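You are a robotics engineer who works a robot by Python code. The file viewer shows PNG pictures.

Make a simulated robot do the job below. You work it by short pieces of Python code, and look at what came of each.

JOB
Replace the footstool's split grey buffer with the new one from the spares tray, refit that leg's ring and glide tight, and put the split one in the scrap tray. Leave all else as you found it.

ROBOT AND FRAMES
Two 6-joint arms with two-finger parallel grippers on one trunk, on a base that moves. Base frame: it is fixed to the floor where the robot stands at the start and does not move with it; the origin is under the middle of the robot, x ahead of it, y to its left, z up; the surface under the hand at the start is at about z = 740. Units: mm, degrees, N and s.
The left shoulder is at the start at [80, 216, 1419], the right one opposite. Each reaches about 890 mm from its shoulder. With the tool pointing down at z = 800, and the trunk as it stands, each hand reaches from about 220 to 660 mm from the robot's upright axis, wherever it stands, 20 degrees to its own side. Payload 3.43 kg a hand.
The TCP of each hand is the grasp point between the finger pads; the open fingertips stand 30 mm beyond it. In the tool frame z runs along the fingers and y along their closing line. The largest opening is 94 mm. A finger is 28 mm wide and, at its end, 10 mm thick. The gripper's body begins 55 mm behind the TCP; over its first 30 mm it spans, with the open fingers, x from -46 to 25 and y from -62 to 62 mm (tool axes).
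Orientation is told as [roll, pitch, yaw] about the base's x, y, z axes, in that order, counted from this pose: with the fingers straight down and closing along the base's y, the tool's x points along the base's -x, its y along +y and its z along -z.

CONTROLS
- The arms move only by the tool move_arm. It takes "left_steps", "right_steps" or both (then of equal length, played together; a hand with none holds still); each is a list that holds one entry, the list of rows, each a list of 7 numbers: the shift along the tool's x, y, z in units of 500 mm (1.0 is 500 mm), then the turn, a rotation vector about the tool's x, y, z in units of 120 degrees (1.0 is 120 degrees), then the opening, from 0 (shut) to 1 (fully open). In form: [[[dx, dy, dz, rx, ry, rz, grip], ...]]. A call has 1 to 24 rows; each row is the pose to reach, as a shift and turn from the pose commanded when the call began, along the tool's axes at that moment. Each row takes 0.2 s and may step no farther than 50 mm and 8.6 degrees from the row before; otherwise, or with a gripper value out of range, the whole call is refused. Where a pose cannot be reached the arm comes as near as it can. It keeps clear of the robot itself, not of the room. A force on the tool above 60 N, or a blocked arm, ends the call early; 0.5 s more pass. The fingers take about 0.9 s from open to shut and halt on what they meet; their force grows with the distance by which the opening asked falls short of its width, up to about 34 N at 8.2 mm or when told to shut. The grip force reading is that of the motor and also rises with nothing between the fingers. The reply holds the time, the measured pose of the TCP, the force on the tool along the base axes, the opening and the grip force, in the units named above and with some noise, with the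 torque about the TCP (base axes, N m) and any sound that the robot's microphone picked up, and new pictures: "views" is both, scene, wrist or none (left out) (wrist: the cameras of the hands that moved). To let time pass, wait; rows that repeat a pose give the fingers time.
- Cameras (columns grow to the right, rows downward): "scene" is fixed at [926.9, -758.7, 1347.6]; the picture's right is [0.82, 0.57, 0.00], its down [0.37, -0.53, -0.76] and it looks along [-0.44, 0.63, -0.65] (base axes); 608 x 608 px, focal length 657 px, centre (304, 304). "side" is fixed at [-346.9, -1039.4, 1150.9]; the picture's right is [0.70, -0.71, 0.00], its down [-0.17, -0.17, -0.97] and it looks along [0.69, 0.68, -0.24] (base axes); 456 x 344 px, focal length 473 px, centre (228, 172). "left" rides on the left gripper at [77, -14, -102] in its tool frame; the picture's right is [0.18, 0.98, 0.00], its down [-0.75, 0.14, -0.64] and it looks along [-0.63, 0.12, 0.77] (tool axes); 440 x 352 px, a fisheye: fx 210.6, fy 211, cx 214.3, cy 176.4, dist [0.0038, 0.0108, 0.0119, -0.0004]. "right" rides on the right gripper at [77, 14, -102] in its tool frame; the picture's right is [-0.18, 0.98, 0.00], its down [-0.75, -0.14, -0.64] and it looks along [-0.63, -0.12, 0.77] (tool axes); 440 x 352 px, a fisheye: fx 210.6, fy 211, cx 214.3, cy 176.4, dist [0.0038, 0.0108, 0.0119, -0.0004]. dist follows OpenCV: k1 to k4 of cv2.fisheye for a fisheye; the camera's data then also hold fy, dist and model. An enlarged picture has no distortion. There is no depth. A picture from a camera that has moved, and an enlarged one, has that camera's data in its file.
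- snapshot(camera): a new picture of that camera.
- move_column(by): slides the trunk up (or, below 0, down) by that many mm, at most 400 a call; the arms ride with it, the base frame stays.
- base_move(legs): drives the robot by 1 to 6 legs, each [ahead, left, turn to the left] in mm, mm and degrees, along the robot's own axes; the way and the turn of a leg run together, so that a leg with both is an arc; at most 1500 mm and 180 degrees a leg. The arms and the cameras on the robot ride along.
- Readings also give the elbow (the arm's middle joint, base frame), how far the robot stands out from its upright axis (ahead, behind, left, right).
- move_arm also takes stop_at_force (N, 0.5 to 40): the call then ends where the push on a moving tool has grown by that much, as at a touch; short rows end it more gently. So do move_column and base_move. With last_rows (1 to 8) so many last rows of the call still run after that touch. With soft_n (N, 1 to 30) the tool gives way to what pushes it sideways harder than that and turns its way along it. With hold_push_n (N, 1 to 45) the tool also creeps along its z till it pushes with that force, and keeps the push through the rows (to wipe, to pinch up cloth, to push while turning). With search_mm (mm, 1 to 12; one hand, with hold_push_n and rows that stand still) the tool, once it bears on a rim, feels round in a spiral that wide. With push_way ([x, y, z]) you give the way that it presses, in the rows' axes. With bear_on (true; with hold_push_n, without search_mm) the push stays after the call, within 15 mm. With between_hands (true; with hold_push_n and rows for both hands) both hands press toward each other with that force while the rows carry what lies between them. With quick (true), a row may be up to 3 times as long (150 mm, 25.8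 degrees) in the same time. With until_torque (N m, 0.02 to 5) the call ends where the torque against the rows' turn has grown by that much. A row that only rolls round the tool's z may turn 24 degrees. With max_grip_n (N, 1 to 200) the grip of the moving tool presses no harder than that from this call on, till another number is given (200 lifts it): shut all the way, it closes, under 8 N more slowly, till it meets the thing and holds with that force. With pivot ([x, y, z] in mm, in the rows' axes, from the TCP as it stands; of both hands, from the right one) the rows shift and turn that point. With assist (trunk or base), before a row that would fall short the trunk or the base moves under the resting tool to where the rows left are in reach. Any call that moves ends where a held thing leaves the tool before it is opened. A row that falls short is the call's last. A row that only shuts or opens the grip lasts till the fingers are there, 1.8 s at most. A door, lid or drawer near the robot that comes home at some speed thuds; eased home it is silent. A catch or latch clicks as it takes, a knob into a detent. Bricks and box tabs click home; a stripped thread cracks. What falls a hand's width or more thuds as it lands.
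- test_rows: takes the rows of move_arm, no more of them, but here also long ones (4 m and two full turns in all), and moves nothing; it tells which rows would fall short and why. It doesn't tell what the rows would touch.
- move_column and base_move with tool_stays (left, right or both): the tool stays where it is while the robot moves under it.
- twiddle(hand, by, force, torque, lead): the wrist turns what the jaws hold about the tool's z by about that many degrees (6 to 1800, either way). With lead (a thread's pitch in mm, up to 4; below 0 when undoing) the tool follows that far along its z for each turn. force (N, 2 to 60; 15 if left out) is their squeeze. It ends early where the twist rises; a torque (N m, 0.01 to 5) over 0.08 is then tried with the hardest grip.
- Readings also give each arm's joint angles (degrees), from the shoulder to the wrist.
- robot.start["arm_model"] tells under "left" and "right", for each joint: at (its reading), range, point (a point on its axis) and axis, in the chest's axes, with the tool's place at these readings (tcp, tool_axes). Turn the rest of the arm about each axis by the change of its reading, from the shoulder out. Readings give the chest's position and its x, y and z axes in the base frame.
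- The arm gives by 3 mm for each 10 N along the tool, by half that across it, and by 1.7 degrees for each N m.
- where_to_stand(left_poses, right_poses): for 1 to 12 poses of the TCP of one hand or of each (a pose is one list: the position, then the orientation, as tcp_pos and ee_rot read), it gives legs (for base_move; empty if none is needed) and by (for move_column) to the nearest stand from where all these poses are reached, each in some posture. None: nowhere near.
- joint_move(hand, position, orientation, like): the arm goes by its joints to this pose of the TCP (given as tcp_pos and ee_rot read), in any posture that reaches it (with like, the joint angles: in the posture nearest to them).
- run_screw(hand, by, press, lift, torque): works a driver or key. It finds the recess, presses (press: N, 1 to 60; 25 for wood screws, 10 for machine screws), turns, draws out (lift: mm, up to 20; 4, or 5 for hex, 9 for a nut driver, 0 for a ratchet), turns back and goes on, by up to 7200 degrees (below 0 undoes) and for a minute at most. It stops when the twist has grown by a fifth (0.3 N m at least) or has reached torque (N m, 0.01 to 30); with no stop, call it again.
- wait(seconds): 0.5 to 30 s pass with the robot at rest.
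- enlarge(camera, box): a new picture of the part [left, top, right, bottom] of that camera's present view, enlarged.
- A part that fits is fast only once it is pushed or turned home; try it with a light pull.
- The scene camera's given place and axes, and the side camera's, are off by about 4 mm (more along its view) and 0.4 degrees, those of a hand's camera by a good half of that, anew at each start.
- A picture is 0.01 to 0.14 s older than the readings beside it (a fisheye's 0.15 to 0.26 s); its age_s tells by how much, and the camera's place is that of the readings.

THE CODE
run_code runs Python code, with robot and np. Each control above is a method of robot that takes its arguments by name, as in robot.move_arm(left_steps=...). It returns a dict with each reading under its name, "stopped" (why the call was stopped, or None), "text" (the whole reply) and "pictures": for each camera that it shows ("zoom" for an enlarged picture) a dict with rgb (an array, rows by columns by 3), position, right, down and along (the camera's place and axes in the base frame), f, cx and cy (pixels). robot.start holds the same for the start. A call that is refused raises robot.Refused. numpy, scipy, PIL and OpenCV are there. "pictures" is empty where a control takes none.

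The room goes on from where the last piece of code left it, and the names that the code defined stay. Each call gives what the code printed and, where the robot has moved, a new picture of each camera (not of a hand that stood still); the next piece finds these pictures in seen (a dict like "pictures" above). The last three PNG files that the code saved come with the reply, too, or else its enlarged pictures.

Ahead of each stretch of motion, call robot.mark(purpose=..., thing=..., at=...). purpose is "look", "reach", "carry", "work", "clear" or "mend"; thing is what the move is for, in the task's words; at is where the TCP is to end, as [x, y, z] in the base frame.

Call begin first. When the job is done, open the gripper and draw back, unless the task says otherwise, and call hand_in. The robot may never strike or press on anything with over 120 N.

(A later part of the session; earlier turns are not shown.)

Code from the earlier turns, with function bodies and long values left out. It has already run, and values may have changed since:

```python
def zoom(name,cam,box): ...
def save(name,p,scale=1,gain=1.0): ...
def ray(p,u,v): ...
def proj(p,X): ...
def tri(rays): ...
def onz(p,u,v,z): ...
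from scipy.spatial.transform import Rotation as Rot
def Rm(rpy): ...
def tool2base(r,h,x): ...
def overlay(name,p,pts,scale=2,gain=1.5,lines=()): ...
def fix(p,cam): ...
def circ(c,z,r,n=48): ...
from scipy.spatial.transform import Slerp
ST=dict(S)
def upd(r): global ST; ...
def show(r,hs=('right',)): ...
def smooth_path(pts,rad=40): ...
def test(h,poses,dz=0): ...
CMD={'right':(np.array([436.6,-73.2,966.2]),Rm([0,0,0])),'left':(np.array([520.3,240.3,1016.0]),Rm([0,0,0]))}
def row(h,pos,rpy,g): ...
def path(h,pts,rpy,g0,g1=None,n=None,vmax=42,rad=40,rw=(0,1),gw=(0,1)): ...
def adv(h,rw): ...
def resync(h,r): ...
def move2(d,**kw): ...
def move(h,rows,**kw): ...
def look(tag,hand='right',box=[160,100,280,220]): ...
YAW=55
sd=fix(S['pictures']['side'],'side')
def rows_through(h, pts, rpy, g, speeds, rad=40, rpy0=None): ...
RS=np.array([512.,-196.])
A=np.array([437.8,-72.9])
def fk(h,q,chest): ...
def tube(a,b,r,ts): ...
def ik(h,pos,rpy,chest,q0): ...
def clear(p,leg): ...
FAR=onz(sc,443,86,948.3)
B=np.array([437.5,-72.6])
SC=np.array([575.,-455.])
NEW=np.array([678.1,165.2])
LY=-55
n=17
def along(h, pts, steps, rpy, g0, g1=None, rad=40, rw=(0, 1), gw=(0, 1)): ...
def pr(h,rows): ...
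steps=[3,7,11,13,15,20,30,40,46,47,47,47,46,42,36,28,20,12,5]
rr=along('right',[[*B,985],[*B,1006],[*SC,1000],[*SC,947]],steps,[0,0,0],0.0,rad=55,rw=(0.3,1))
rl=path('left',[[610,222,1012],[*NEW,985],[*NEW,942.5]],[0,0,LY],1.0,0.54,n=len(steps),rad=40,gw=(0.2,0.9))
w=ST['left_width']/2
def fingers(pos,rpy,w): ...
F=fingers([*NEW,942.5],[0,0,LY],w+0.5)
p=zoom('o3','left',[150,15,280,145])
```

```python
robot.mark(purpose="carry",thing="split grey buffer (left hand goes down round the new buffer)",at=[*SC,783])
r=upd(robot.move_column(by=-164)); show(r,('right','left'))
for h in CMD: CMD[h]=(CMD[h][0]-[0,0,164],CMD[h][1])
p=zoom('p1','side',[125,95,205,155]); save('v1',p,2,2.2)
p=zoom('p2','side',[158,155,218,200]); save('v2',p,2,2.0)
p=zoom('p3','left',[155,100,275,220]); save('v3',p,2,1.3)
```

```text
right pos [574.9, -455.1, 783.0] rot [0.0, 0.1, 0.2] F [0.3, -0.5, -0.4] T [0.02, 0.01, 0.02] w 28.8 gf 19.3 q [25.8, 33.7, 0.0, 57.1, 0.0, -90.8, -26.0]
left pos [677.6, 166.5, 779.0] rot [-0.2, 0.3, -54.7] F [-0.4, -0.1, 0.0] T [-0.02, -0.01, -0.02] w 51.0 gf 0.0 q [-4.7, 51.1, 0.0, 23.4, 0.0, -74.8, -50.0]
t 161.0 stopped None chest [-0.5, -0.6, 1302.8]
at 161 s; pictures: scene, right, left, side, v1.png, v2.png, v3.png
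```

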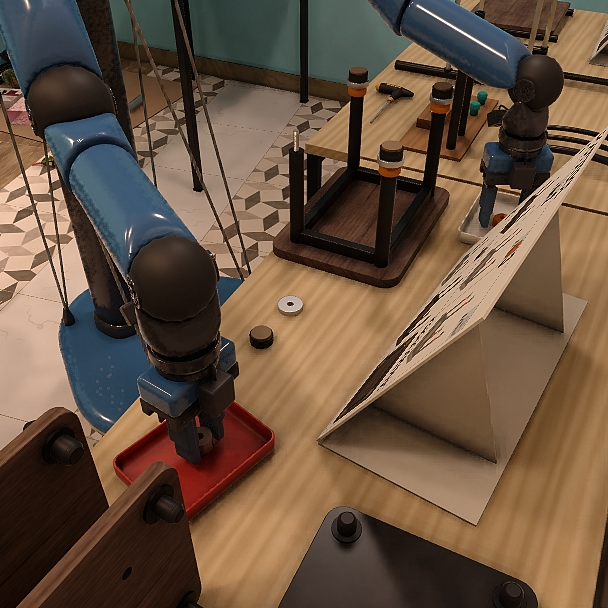

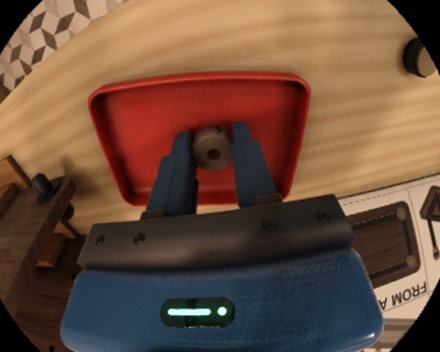

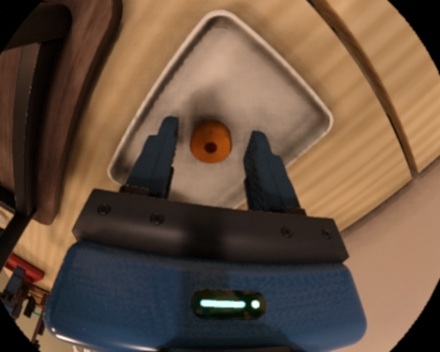

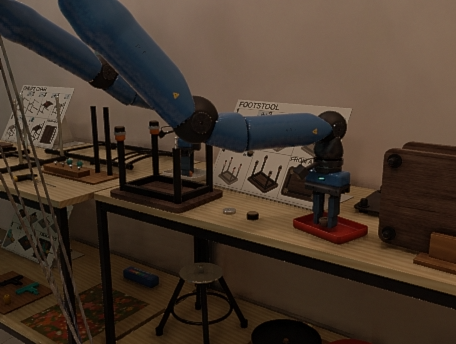

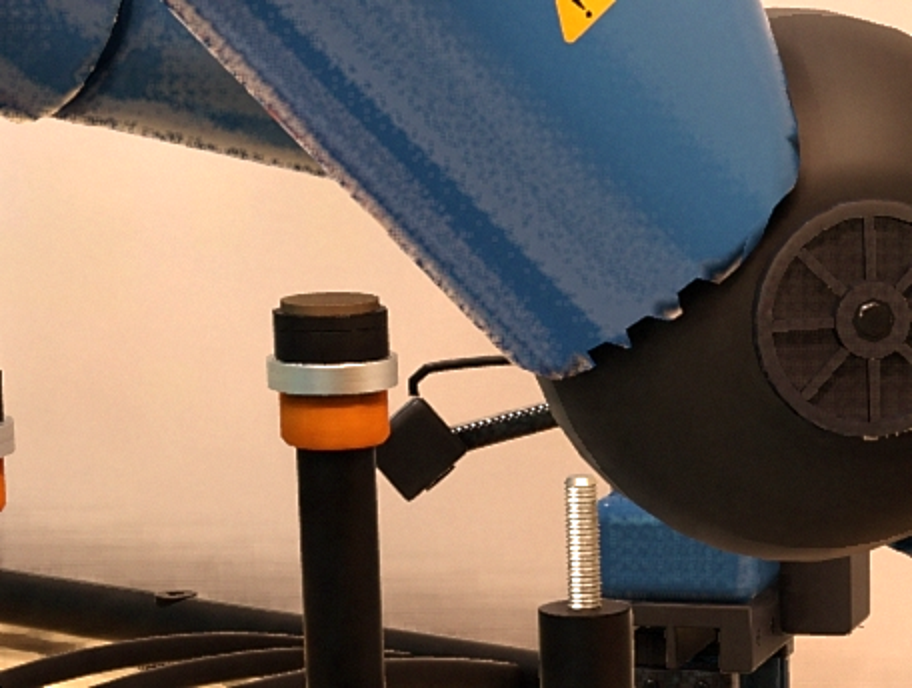

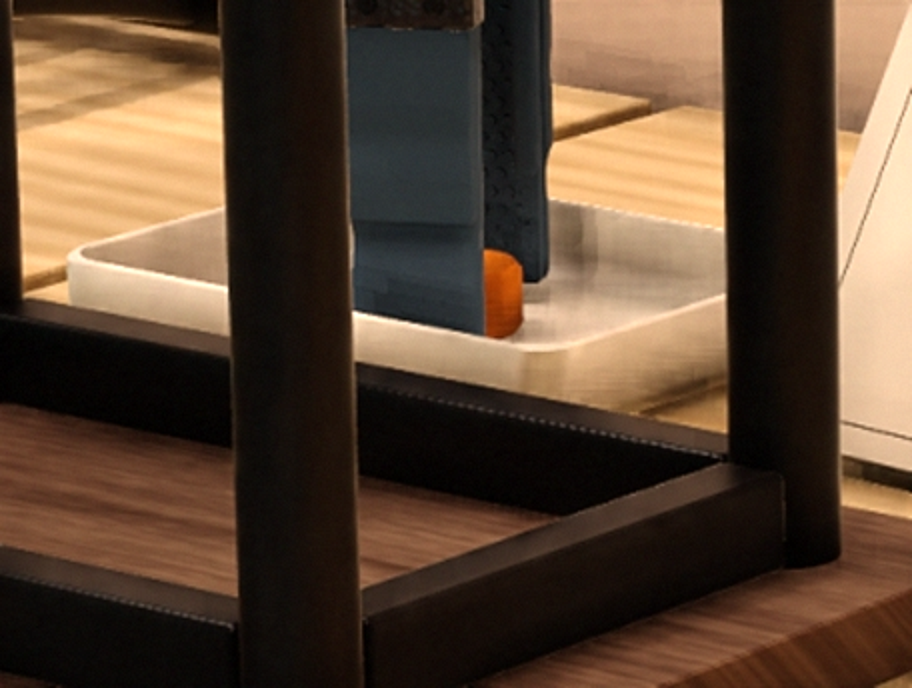

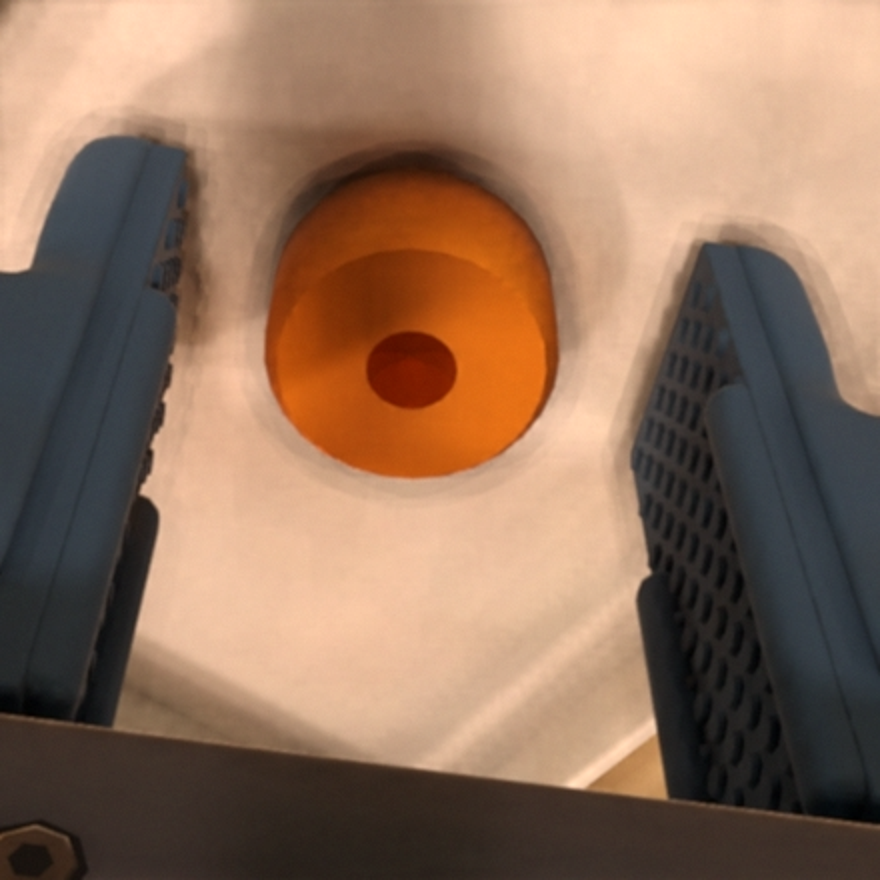

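```python
robot.mark(purpose="carry",thing="split grey buffer",at=[*SC,775])
r=move('right',[row('right',[*SC,z],[0,0,0],0.0) for z in (779.5,777,775,773.5,772,771)],stop_at_force=2.5)
CMD['right']=(np.array([*SC,r['right_tcp_pos'][2]-0.6]),Rm([0,0,0]))
robot.mark(purpose="reach",thing="new buffer (right hand lets go of the split one)",at=list(CMD['left'][0]))
r=move2({'right':[row('right',CMD['right'][0],[0,0,0],0.55)],'left':[row('left',CMD['left'][0],[0,0,LY],0.0)]},max_grip_n=20)
p=zoom('q3','left',[155,100,275,220]); save('v3',p,2,1.3)
p=zoom('q2','right',[155,100,275,220]); save('v2',p,2,1.5)
```

```text
right cmd [ 575.9 -454.7  774.6]
right pos [575.9, -454.7, 774.6] rot [0.0, 0.1, 0.2] F [0.5, 0.0, -0.2] T [-0.01, 0.02, 0.0] w 28.8 gf 18.6 q [25.8, 33.9, 0.0, 54.9, 0.0, -88.9, -26.0]
t 162.8 stopped stopped in row 6 (right hand): the force on the tool changed by as much as was asked; the commanded pose now lies on the row's line, as far along as the tool got chest [-0.4, -0.6, 1302.8]
["right joints allow a turn about the tool's z of: [190.0, -140.0]", "stopped in row 6 (right hand): the force on the tool changed by as much as was asked; the commanded pose now lies on the row's line, as far along as the tool got"]
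right cmd [ 575. -455.  774.]
left cmd [678.1 165.2 778.5]
right pos [574.3, -455.0, 774.1] rot [0.0, 0.1, 0.2] F [-0.3, 0.8, -0.3] T [0.0, -0.02, 0.0] w 51.7 gf 0.2 q [25.9, 33.9, 0.0, 55.0, 0.0, -88.8, -26.1]
left pos [677.5, 166.6, 778.5] rot [-0.3, 0.4, -54.7] F [-0.5, 0.0, 0.0] T [0.01, 0.0, -0.02] w 28.8 gf 19.5 q [-4.7, 51.5, 0.0, 22.5, 0.0, -74.5, -50.0]
t 164.3 stopped None chest [-0.3, -0.6, 1302.8]
["left joints allow a turn about the tool's z of: [120.0, -220.0]", "right joints allow a turn about the tool's z of: [190.0, -140.0]"]
at 164 s; pictures: scene, right, left, side, v3.png, v2.png
```

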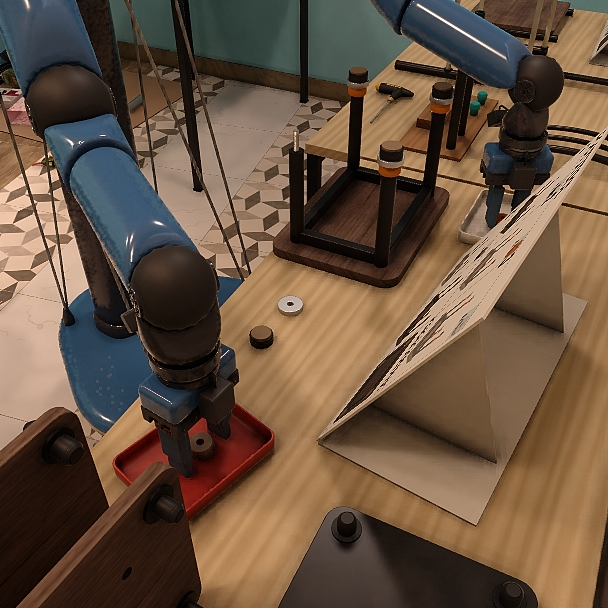

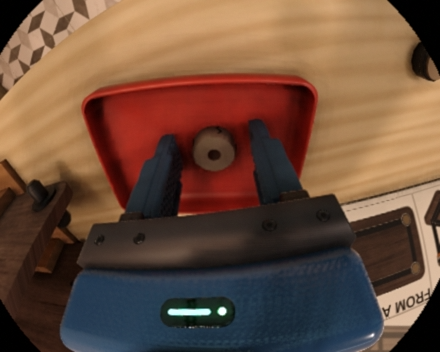

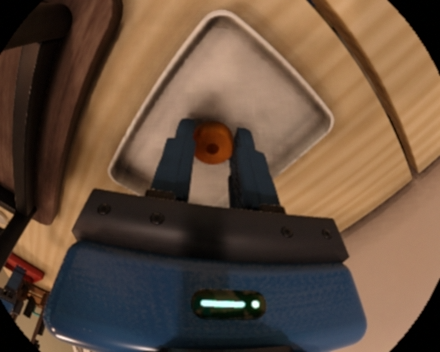

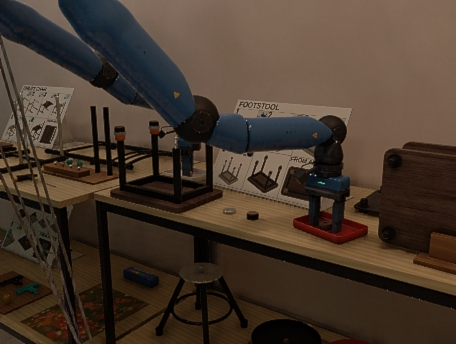

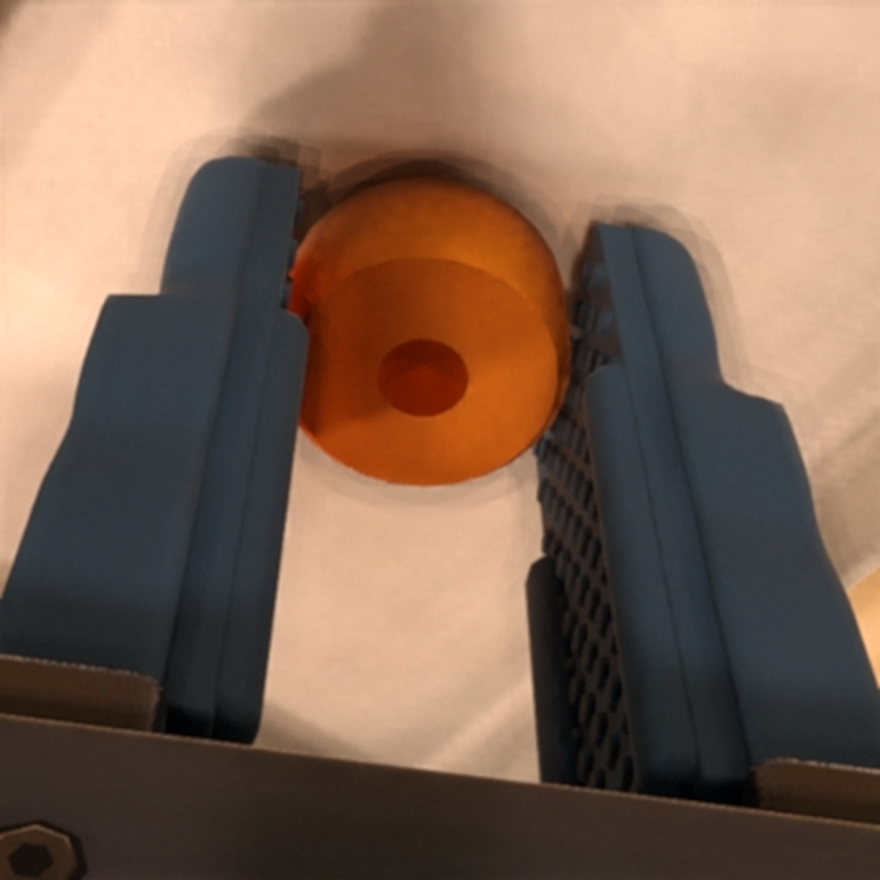

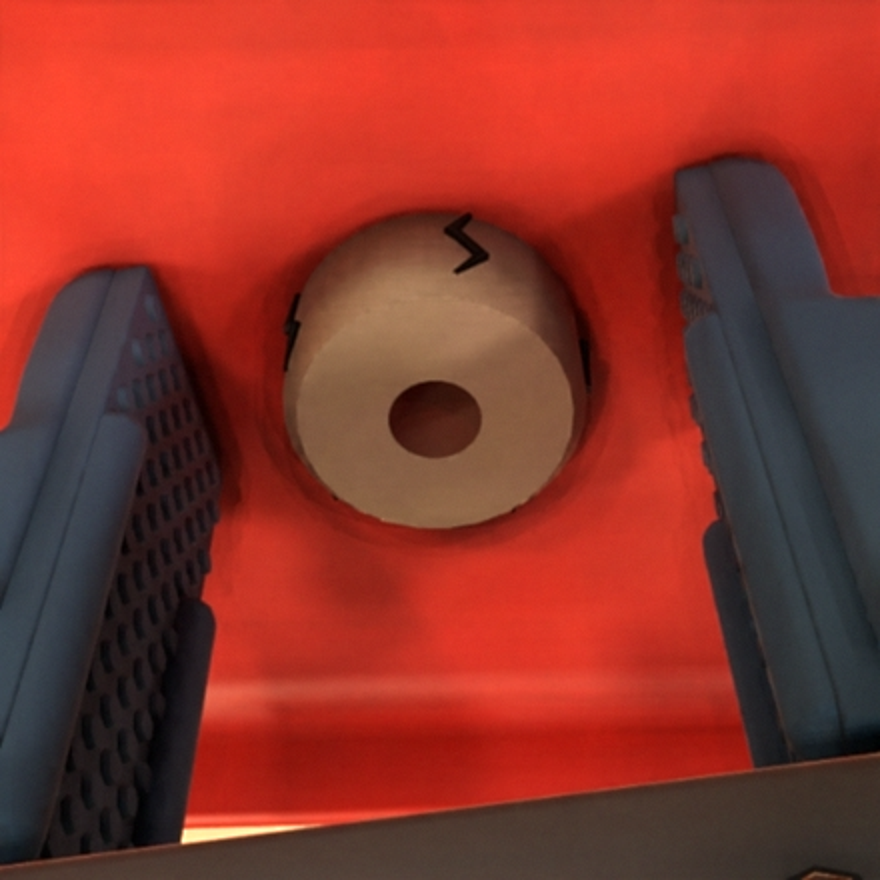

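```python
LEG=np.array([436.8,-72.6])
robot.mark(purpose="carry",thing="new buffer",at=[*LEG,979])
r=upd(robot.move_column(by=165)); show(r,('right','left'))
for h in CMD: CMD[h]=(CMD[h][0]+[0,0,165],CMD[h][1])
rl=path('left',[[625,113,1000],[*LEG,1005],[*LEG,979]],[0,0,LY],0.0,n=14,rad=45)
print(robot.test_rows(left_steps=[rl])['text']); pr('left',rl)
r=move('left',rl)
look('r','left',[155,100,275,220])
```

```text
right pos [575.5, -455.5, 939.9] rot [0.0, 0.1, 0.2] F [-0.6, 0.9, 0.2] T [-0.02, -0.01, -0.01] w 51.7 gf 0.0 q [25.8, 33.9, 0.0, 55.2, 0.0, -89.0, -26.0]
left pos [677.6, 164.8, 943.9] rot [-0.3, 0.4, -54.7] F [0.4, 1.0, -0.5] T [0.02, -0.01, 0.0] w 28.8 gf 18.9 q [-4.8, 50.9, 0.0, 24.0, 0.0, -75.4, -50.0]
t 167.0 stopped None chest [1.8, -0.1, 1466.3]
every row is in reach
[[675.0, 162.2, 946.8], [666.4, 153.7, 955.9], [653.2, 140.8, 969.9], [635.5, 123.3, 986.1], [612.4, 100.5, 997.7], [585.6, 74.2, 1001.0], [557.5, 46.5, 1001.8], [529.5, 18.8, 1002.5], [502.5, -7.8, 1003.3], [477.9, -32.0, 1003.9], [456.8, -52.9, 1003.6], [441.0, -68.4, 997.5], [436.8, -72.6, 984.4], [436.8, -72.6, 979.0]]
left cmd [436.8 -72.6 979. ]
left pos [438.6, -74.0, 980.9] rot [-0.4, 0.3, -54.7] F [0.2, 0.5, -0.1] T [0.0, 0.0, 0.01] w 28.8 gf 19.1 q [-38.8, 17.8, 0.0, 88.2, 0.3, -106.4, -15.9]
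t 170.1 stopped None chest [1.4, 0.2, 1466.4]
["left joints allow a turn about the tool's z of: [150.0, -180.0]"]
at 170 s; pictures: scene, right, left, side, v1.png, v2.png, v3.png
```

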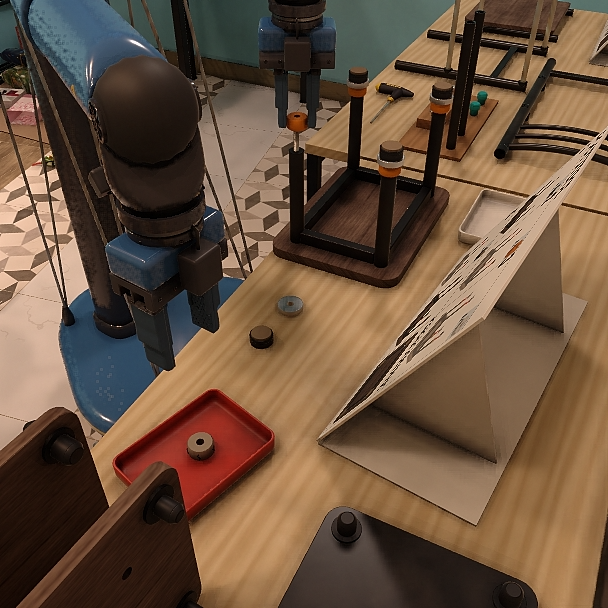

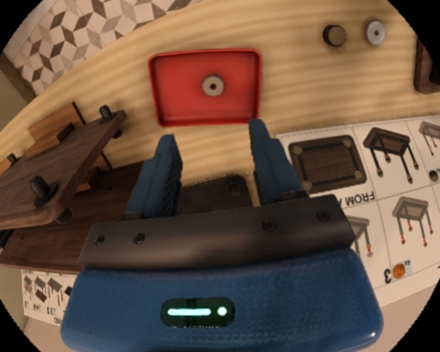

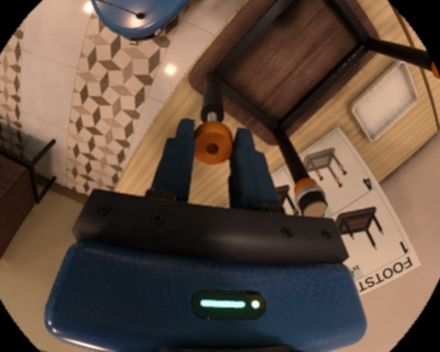

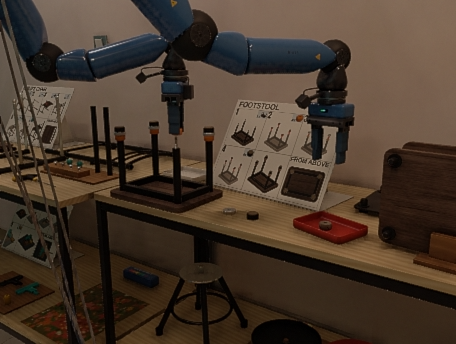

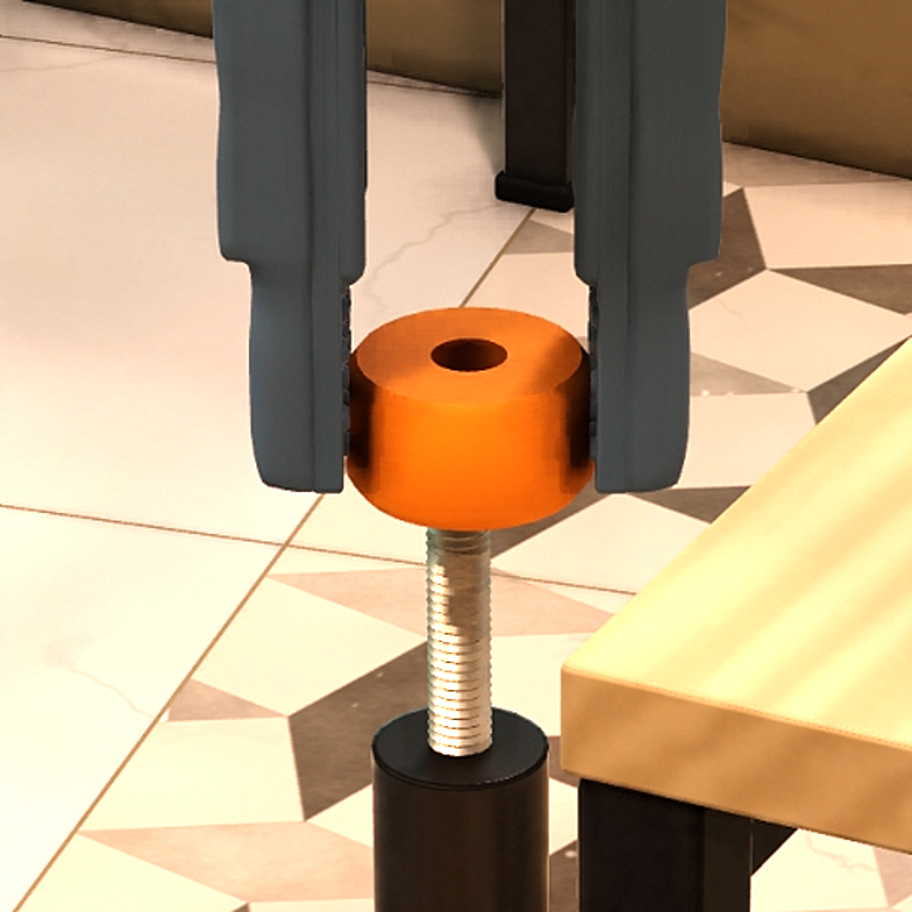

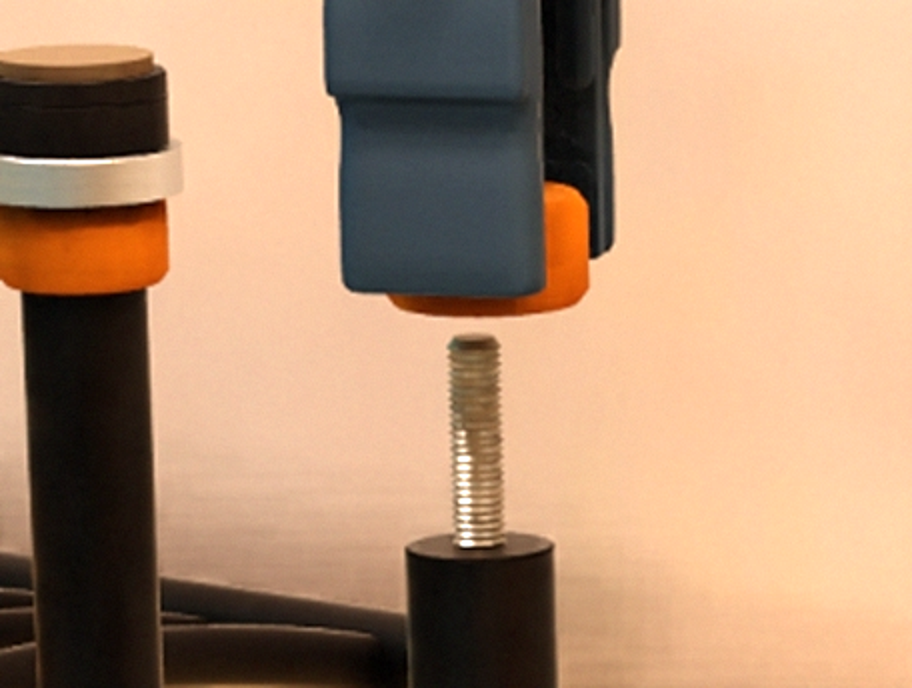

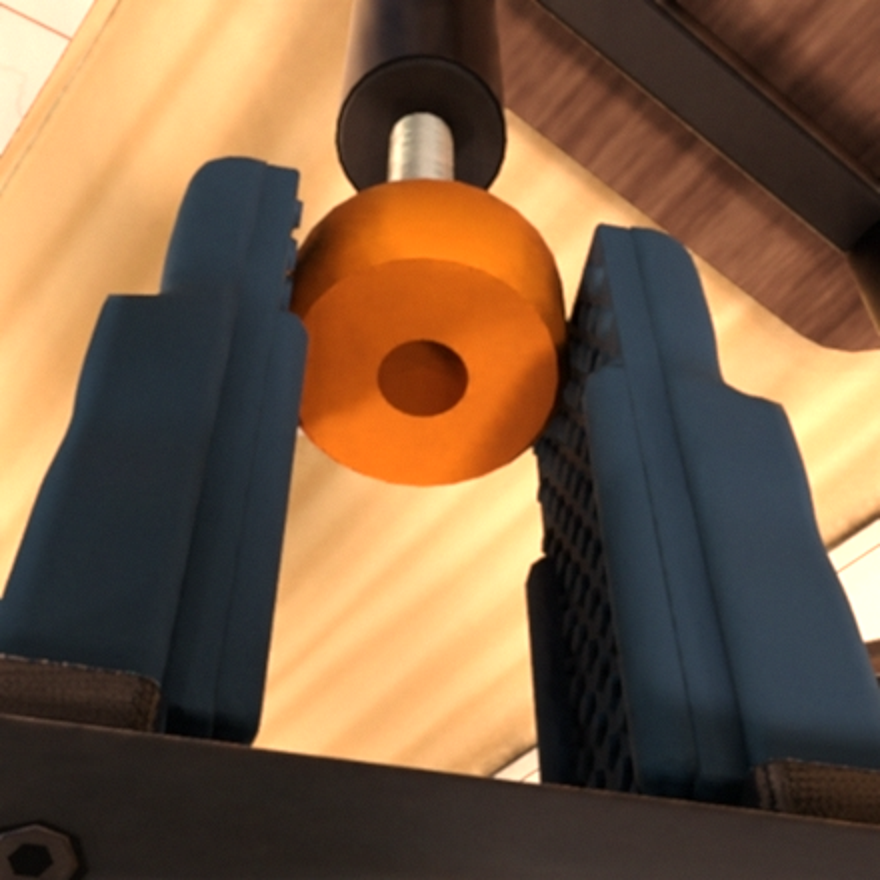

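```python
def off(scene_px,side_px):
    return np.linalg.solve(np.array([[0.8215,0.5702],[0.7014+0.11*0.6919,-0.7128+0.11*0.6809]]),np.array([scene_px*0.1205,side_px*0.146]))
d=off(12,14.8); print(d)
LP=CMD['left'][0][:2]-d
robot.mark(purpose="work",thing="new buffer (onto the stud)",at=[*LEG,944])
r=move('left',[row('left',[*(LP+0.3*d),978],[0,0,LY],0.0),row('left',[*LP,975.3],[0,0,LY],0.0)])
look('s',None)
```

```text
[ 2.23 -0.67]
left cmd [434.57 -71.93 975.3 ]
left pos [436.2, -73.2, 976.9] rot [-0.3, 0.3, -54.8] F [0.4, 0.0, -0.3] T [0.03, 0.01, 0.0] w 28.8 gf 18.9 q [-38.9, 17.4, 0.0, 88.2, 0.2, -105.9, -15.8]
t 170.9 stopped None chest [1.0, -1.0, 1467.7]
["left joints allow a turn about the tool's z of: [150.0, -180.0]"]
at 171 s; pictures: scene, left, side, v1.png, v2.png
```

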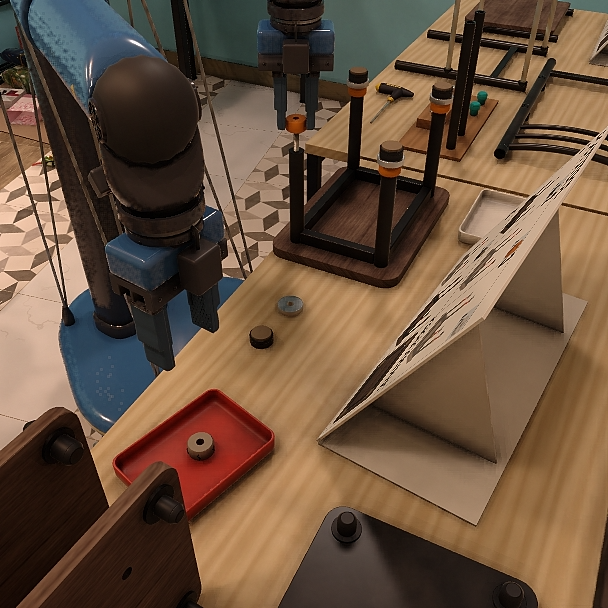

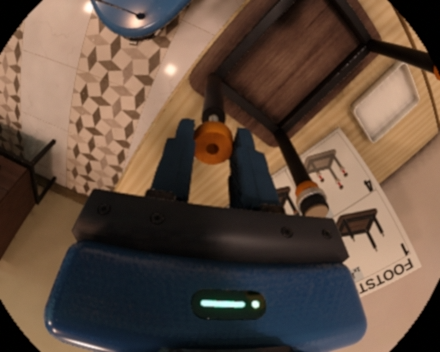

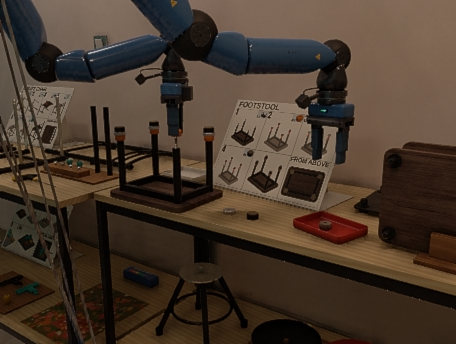

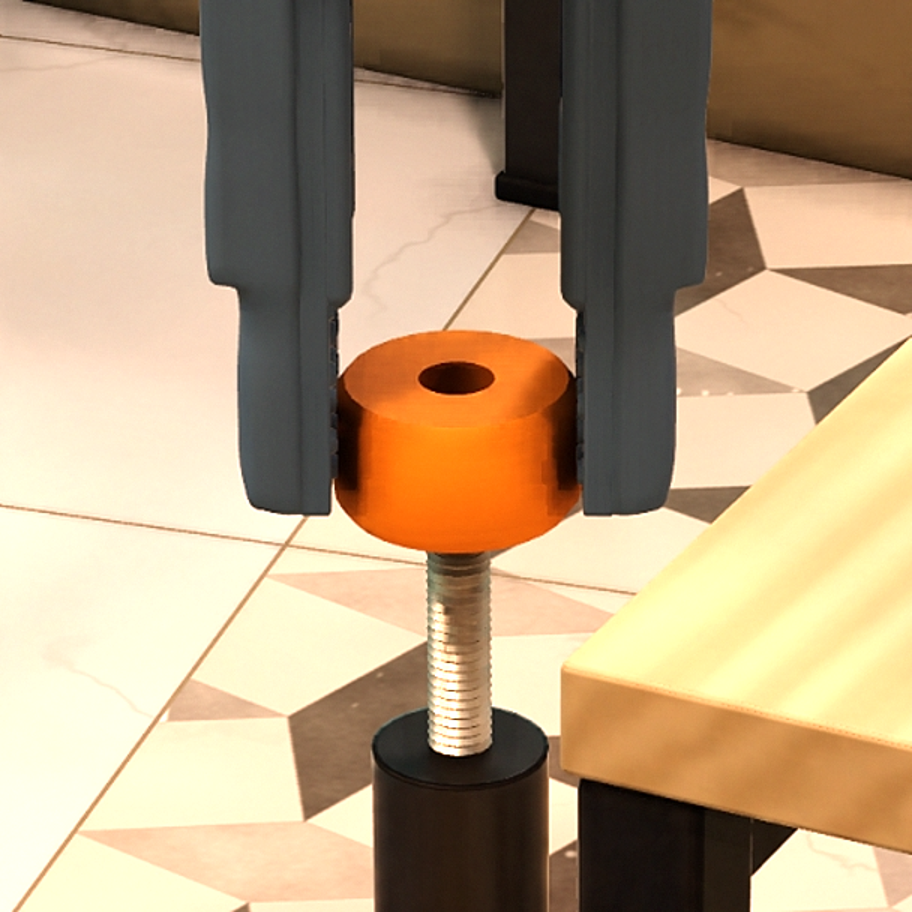

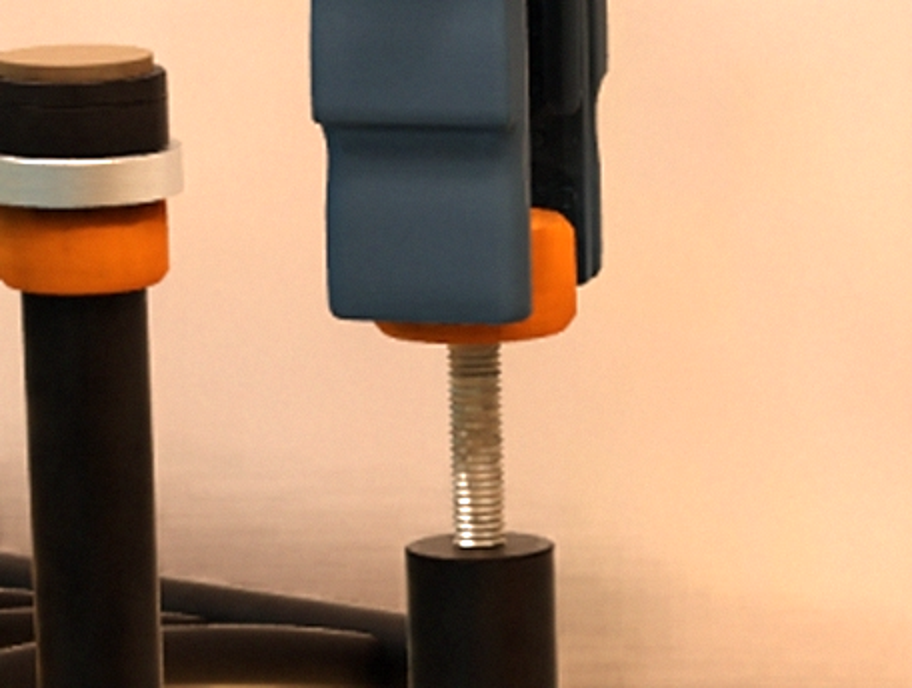

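```python
LP=LP+[0,0.15]
r=move('left',[row('left',[*LP,z],[0,0,LY],0.0) for z in (973,970,965.5,960.5,955.5,950.5,947,944.5,943,941.5,940.5,939.5)],stop_at_force=4)
look('t',None)
```

```text
left cmd [437.4 -70.8 944.8]
left pos [437.4, -70.8, 944.8] rot [-0.2, 0.4, -54.8] F [-0.2, 0.4, 1.7] T [0.01, 0.02, 0.0] w 28.8 gf 19.5 q [-38.8, 16.7, 0.0, 83.3, 0.2, -100.5, -15.9]
t 173.8 stopped stopped in row 12 (left hand): the force on the tool changed by as much as was asked; the commanded pose now lies on the row's line, as far along as the tool got chest [0.9, -1.0, 1467.7]
["left joints allow a turn about the tool's z of: [150.0, -180.0]", "stopped in row 12 (left hand): the force on the tool changed by as much as was asked; the commanded pose now lies on the row's line, as far along as the tool got"]
at 174 s; pictures: scene, left, side, v1.png, v2.png
```

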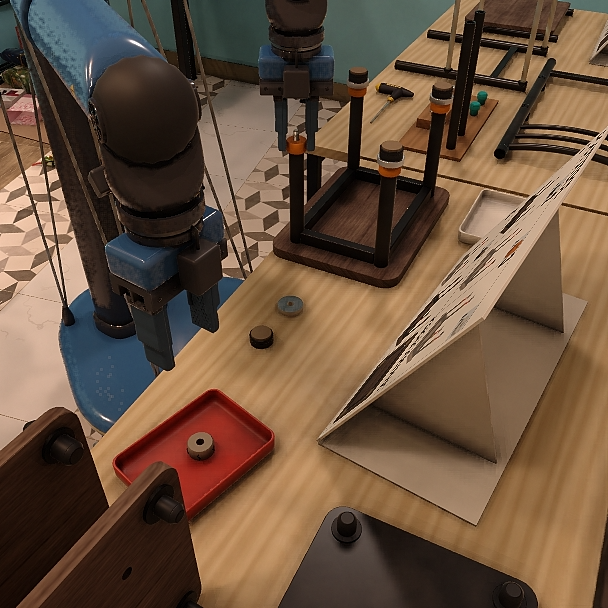

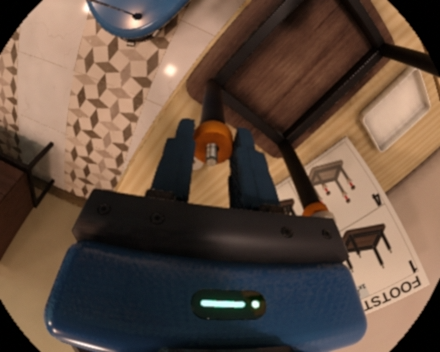

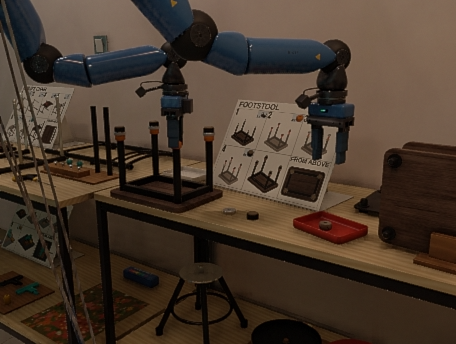

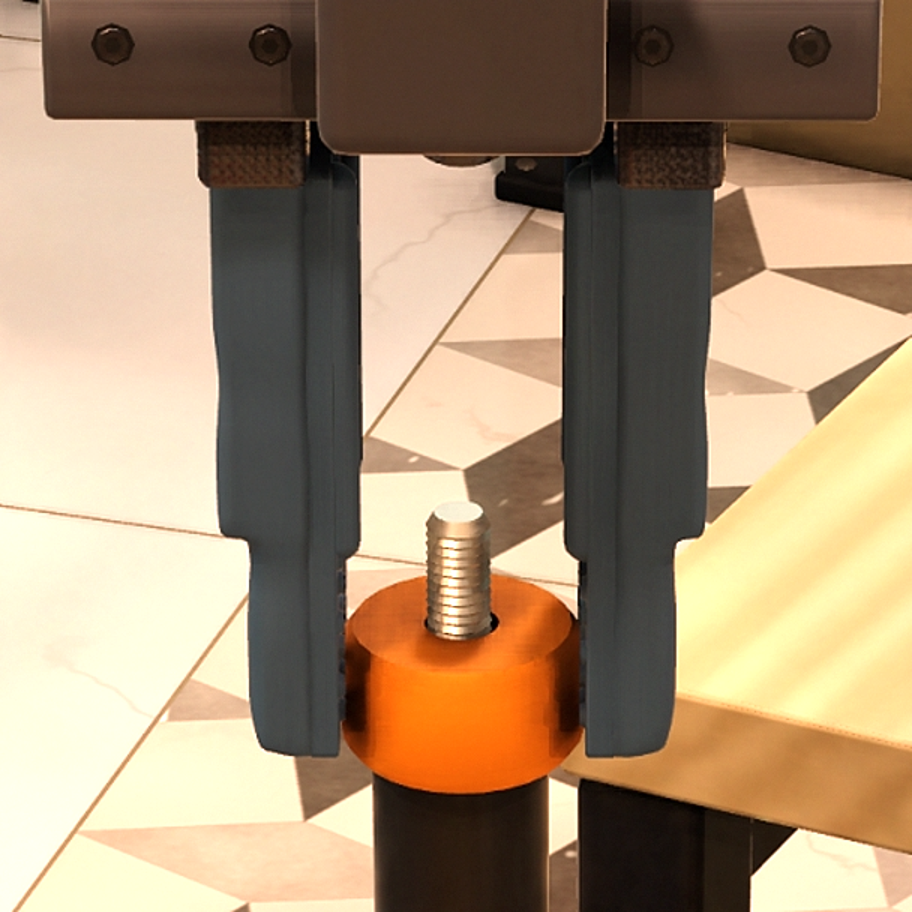

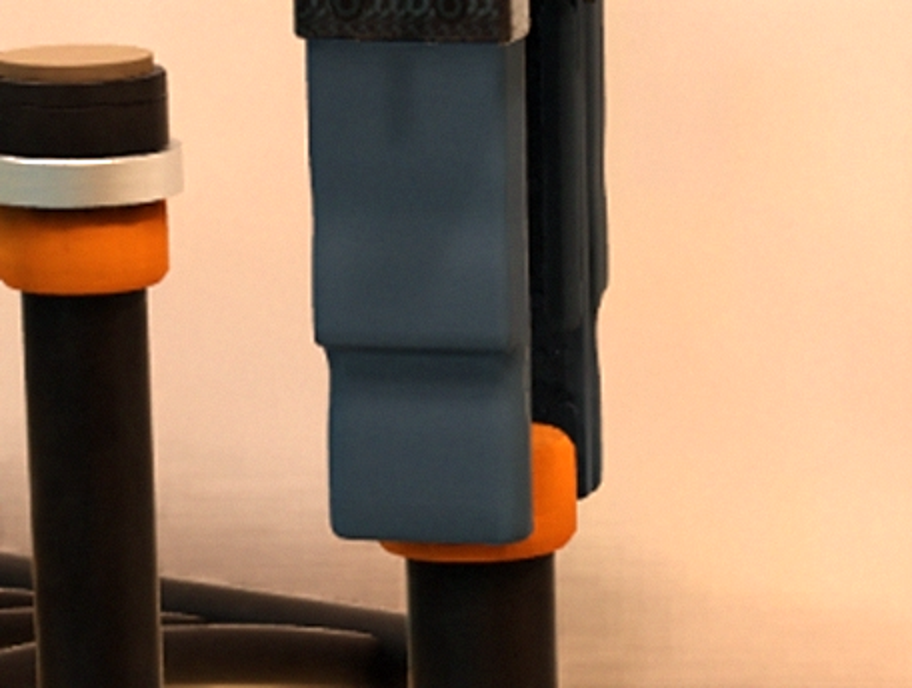

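```python
CMD['left']=(np.array([436.5,-72.4,944.3]),Rm([0,0,LY]))
robot.mark(purpose="clear",thing="new buffer",at=[436.5,-72.4,944.3])
r=move('left',[row('left',CMD['left'][0],[0,0,LY],0.53)])
robot.mark(purpose="reach",thing="ring (left hand draws back)",at=[*RS,771.8])
n=15
rl=path('left',[[436.5,-72.4,1006],[500,200,1012]],[0,0,-10],0.53,0.53,n=n,rad=25,rw=(0.25,1))
rr=path('right',[[540,-300,915],[*RS,850],[*RS,772.0]],[0,0,YAW],0.55,0.56,n=n,rad=45,rw=(0,0.85))
pr('left',rl); print(robot.test_rows(right_steps=[rr],left_steps=[rl])['text'])
r=move2({'right':rr,'left':rl})
u,v=proj(sd,[*RS,748]); p=zoom('u2','side',[u-25,v-19,u+25,v+19]); save('v2',p,2,2)
p=zoom('u3','right',[160,100,280,220]); save('v3',p,2,1.5)
```

```text
left cmd [436.5 -72.4 944.3]
left pos [434.9, -72.3, 943.7] rot [-0.2, 0.4, -54.8] F [0.4, 0.7, 0.2] T [-0.01, 0.03, 0.0] w 49.5 gf 0.0 q [-38.9, 16.7, 0.0, 83.3, 0.2, -100.4, -15.8]
t 174.6 stopped None chest [1.0, -1.0, 1467.7]
["left joints allow a turn about the tool's z of: [150.0, -180.0]"]
[[436.5, -72.4, 948.5], [436.5, -72.4, 960.4], [436.5, -72.4, 978.9], [438.1, -65.5, 1000.7], [444.1, -39.6, 1006.7], [451.1, -9.6, 1007.4], [458.5, 22.1, 1008.1], [466.1, 54.4, 1008.8], [473.5, 86.1, 1009.5], [480.4, 116.1, 1010.2], [486.8, 143.3, 1010.8], [492.2, 166.4, 1011.3], [496.3, 184.3, 1011.7], [499.0, 195.9, 1011.9], [500.0, 200.0, 1012.0]]
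every row is in reach
right cmd [ 512. -196.  772.]
left cmd [ 500.  200. 1012.]
right pos [512.2, -195.5, 773.5] rot [0.0, 0.1, 55.1] F [0.6, -0.1, 0.3] T [0.0, 0.0, 0.02] w 51.7 gf 0.1 q [-2.7, 19.3, 0.0, 47.6, -0.1, -66.9, -52.2]
left pos [500.4, 201.5, 1010.6] rot [-0.1, 0.4, -9.8] F [0.3, 0.8, -0.2] T [0.02, 0.0, -0.02] w 49.5 gf 0.2 q [-2.0, 12.8, 0.0, 101.2, 0.1, -114.3, -7.8]
t 178.1 stopped None chest [1.1, -0.9, 1467.7]
["left joints allow a turn about the tool's z of: [160.0, -180.0]", "right joints allow a turn about the tool's z of: [220.0, -120.0]"]
at 178 s; pictures: scene, right, left, side, v2.png, v3.png
```

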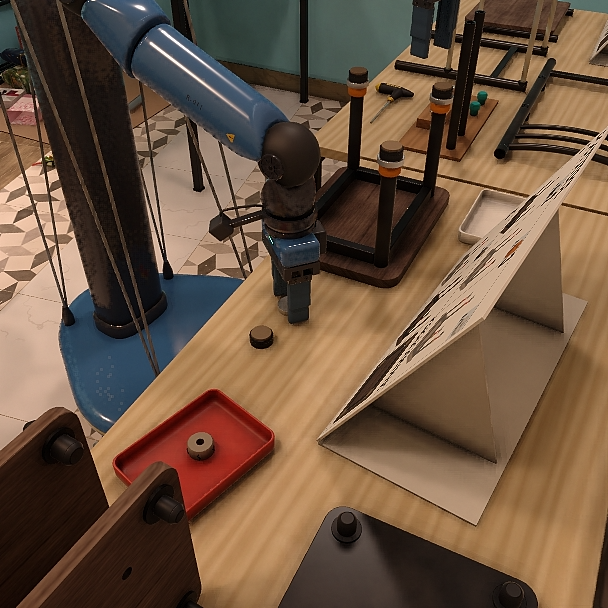

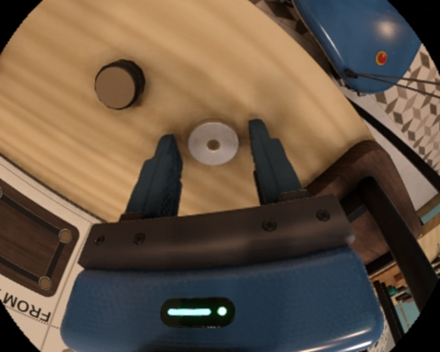

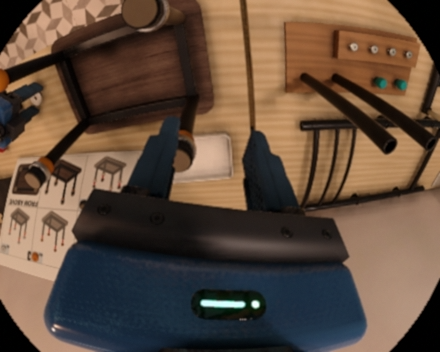

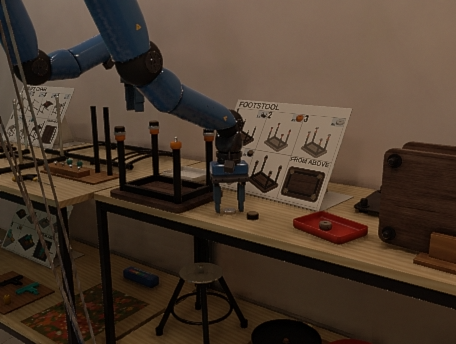

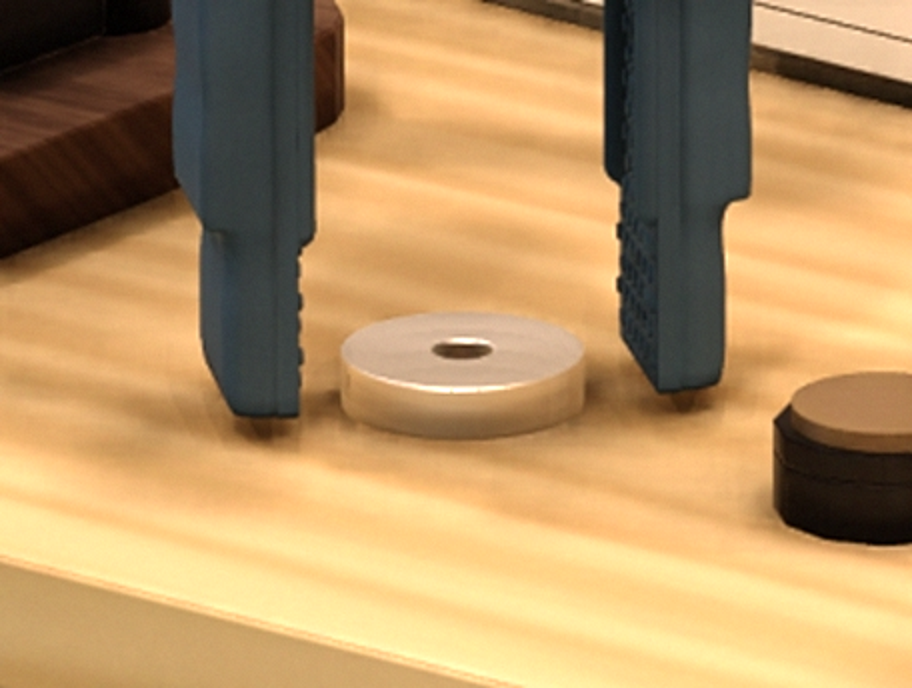

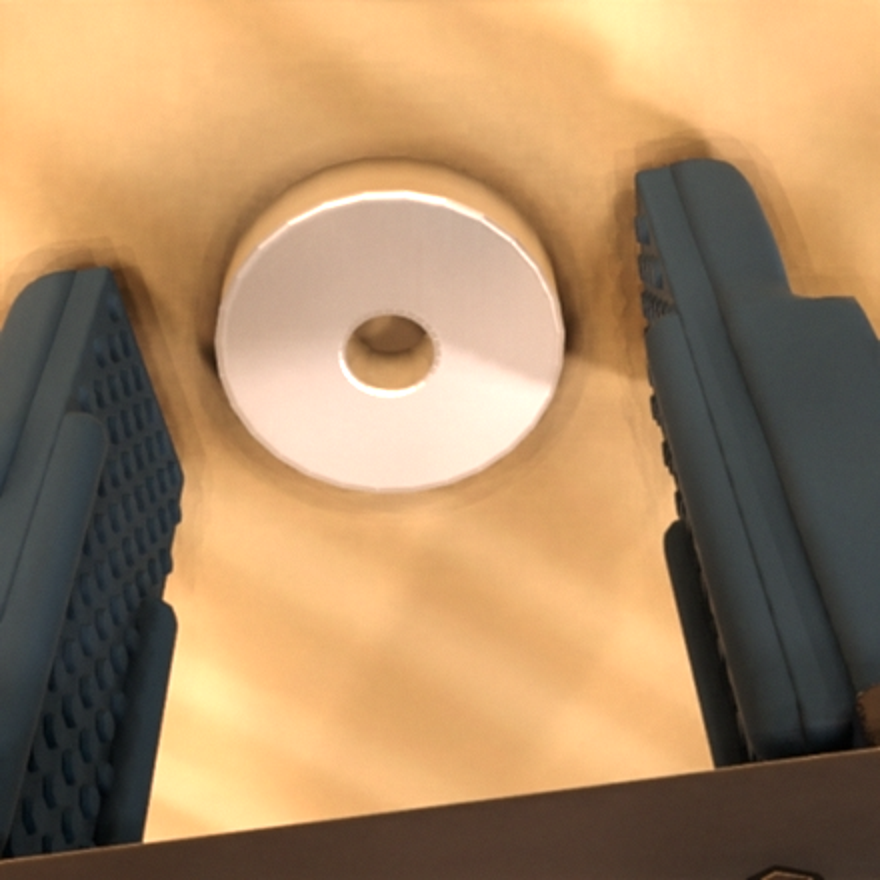

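```python
CMD['right']=(np.array([*RS,773.7]),Rm([0,0,YAW]))
robot.mark(purpose="reach",thing="ring",at=[*RS,771.7])
r=move('right',[row('right',[*RS,771.7],[0,0,YAW],0.46),row('right',[*RS,771.7],[0,0,YAW],0.0)],max_grip_n=20)
A=np.array([437.4,-72.7])
robot.mark(purpose="carry",thing="ring",at=[*A,975.5])
rows=path('right',[[*RS,900],[490,-175,995],[*A,1000],[*A,975.5]],[0,0,YAW],0.0,n=15,rad=40)
pr('right',rows)
r=move('right',rows)
look('w')
```

```text
right cmd [ 512.  -196.   771.7]
right pos [510.5, -194.5, 771.5] rot [0.0, 0.1, 55.1] F [-0.2, -0.4, 0.5] T [0.0, 0.01, 0.02] w 35.0 gf 19.0 q [-2.8, 19.6, 0.0, 46.6, -0.1, -66.2, -52.3]
t 179.6 stopped None chest [1.1, -0.8, 1467.7]
["right joints allow a turn about the tool's z of: [220.0, -120.0]"]
[[512.0, -196.0, 776.1], [512.0, -196.0, 788.6], [512.0, -196.0, 807.8], [512.0, -196.0, 832.7], [512.0, -196.0, 861.8], [510.4, -194.4, 893.9], [505.5, -189.8, 927.3], [497.9, -182.5, 960.4], [486.5, -166.4, 987.5], [471.8, -139.7, 996.7], [458.5, -113.8, 998.0], [447.2, -91.7, 997.8], [439.1, -75.9, 991.4], [437.4, -72.7, 979.9], [437.4, -72.7, 975.5]]
right cmd [437.4 -72.7 975.5]
right pos [436.4, -72.6, 973.0] rot [0.1, 0.1, 55.1] F [-0.3, 0.2, -0.3] T [-0.01, 0.01, -0.02] w 35.0 gf 19.4 q [-21.9, 5.6, 0.0, 103.4, -0.1, -109.0, -33.2]
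t 183.0 stopped None chest [1.1, -0.9, 1467.7]
["right joints allow a turn about the tool's z of: [200.0, -130.0]"]
at 183 s; pictures: scene, right, side, v1.png, v2.png, v3.png
```

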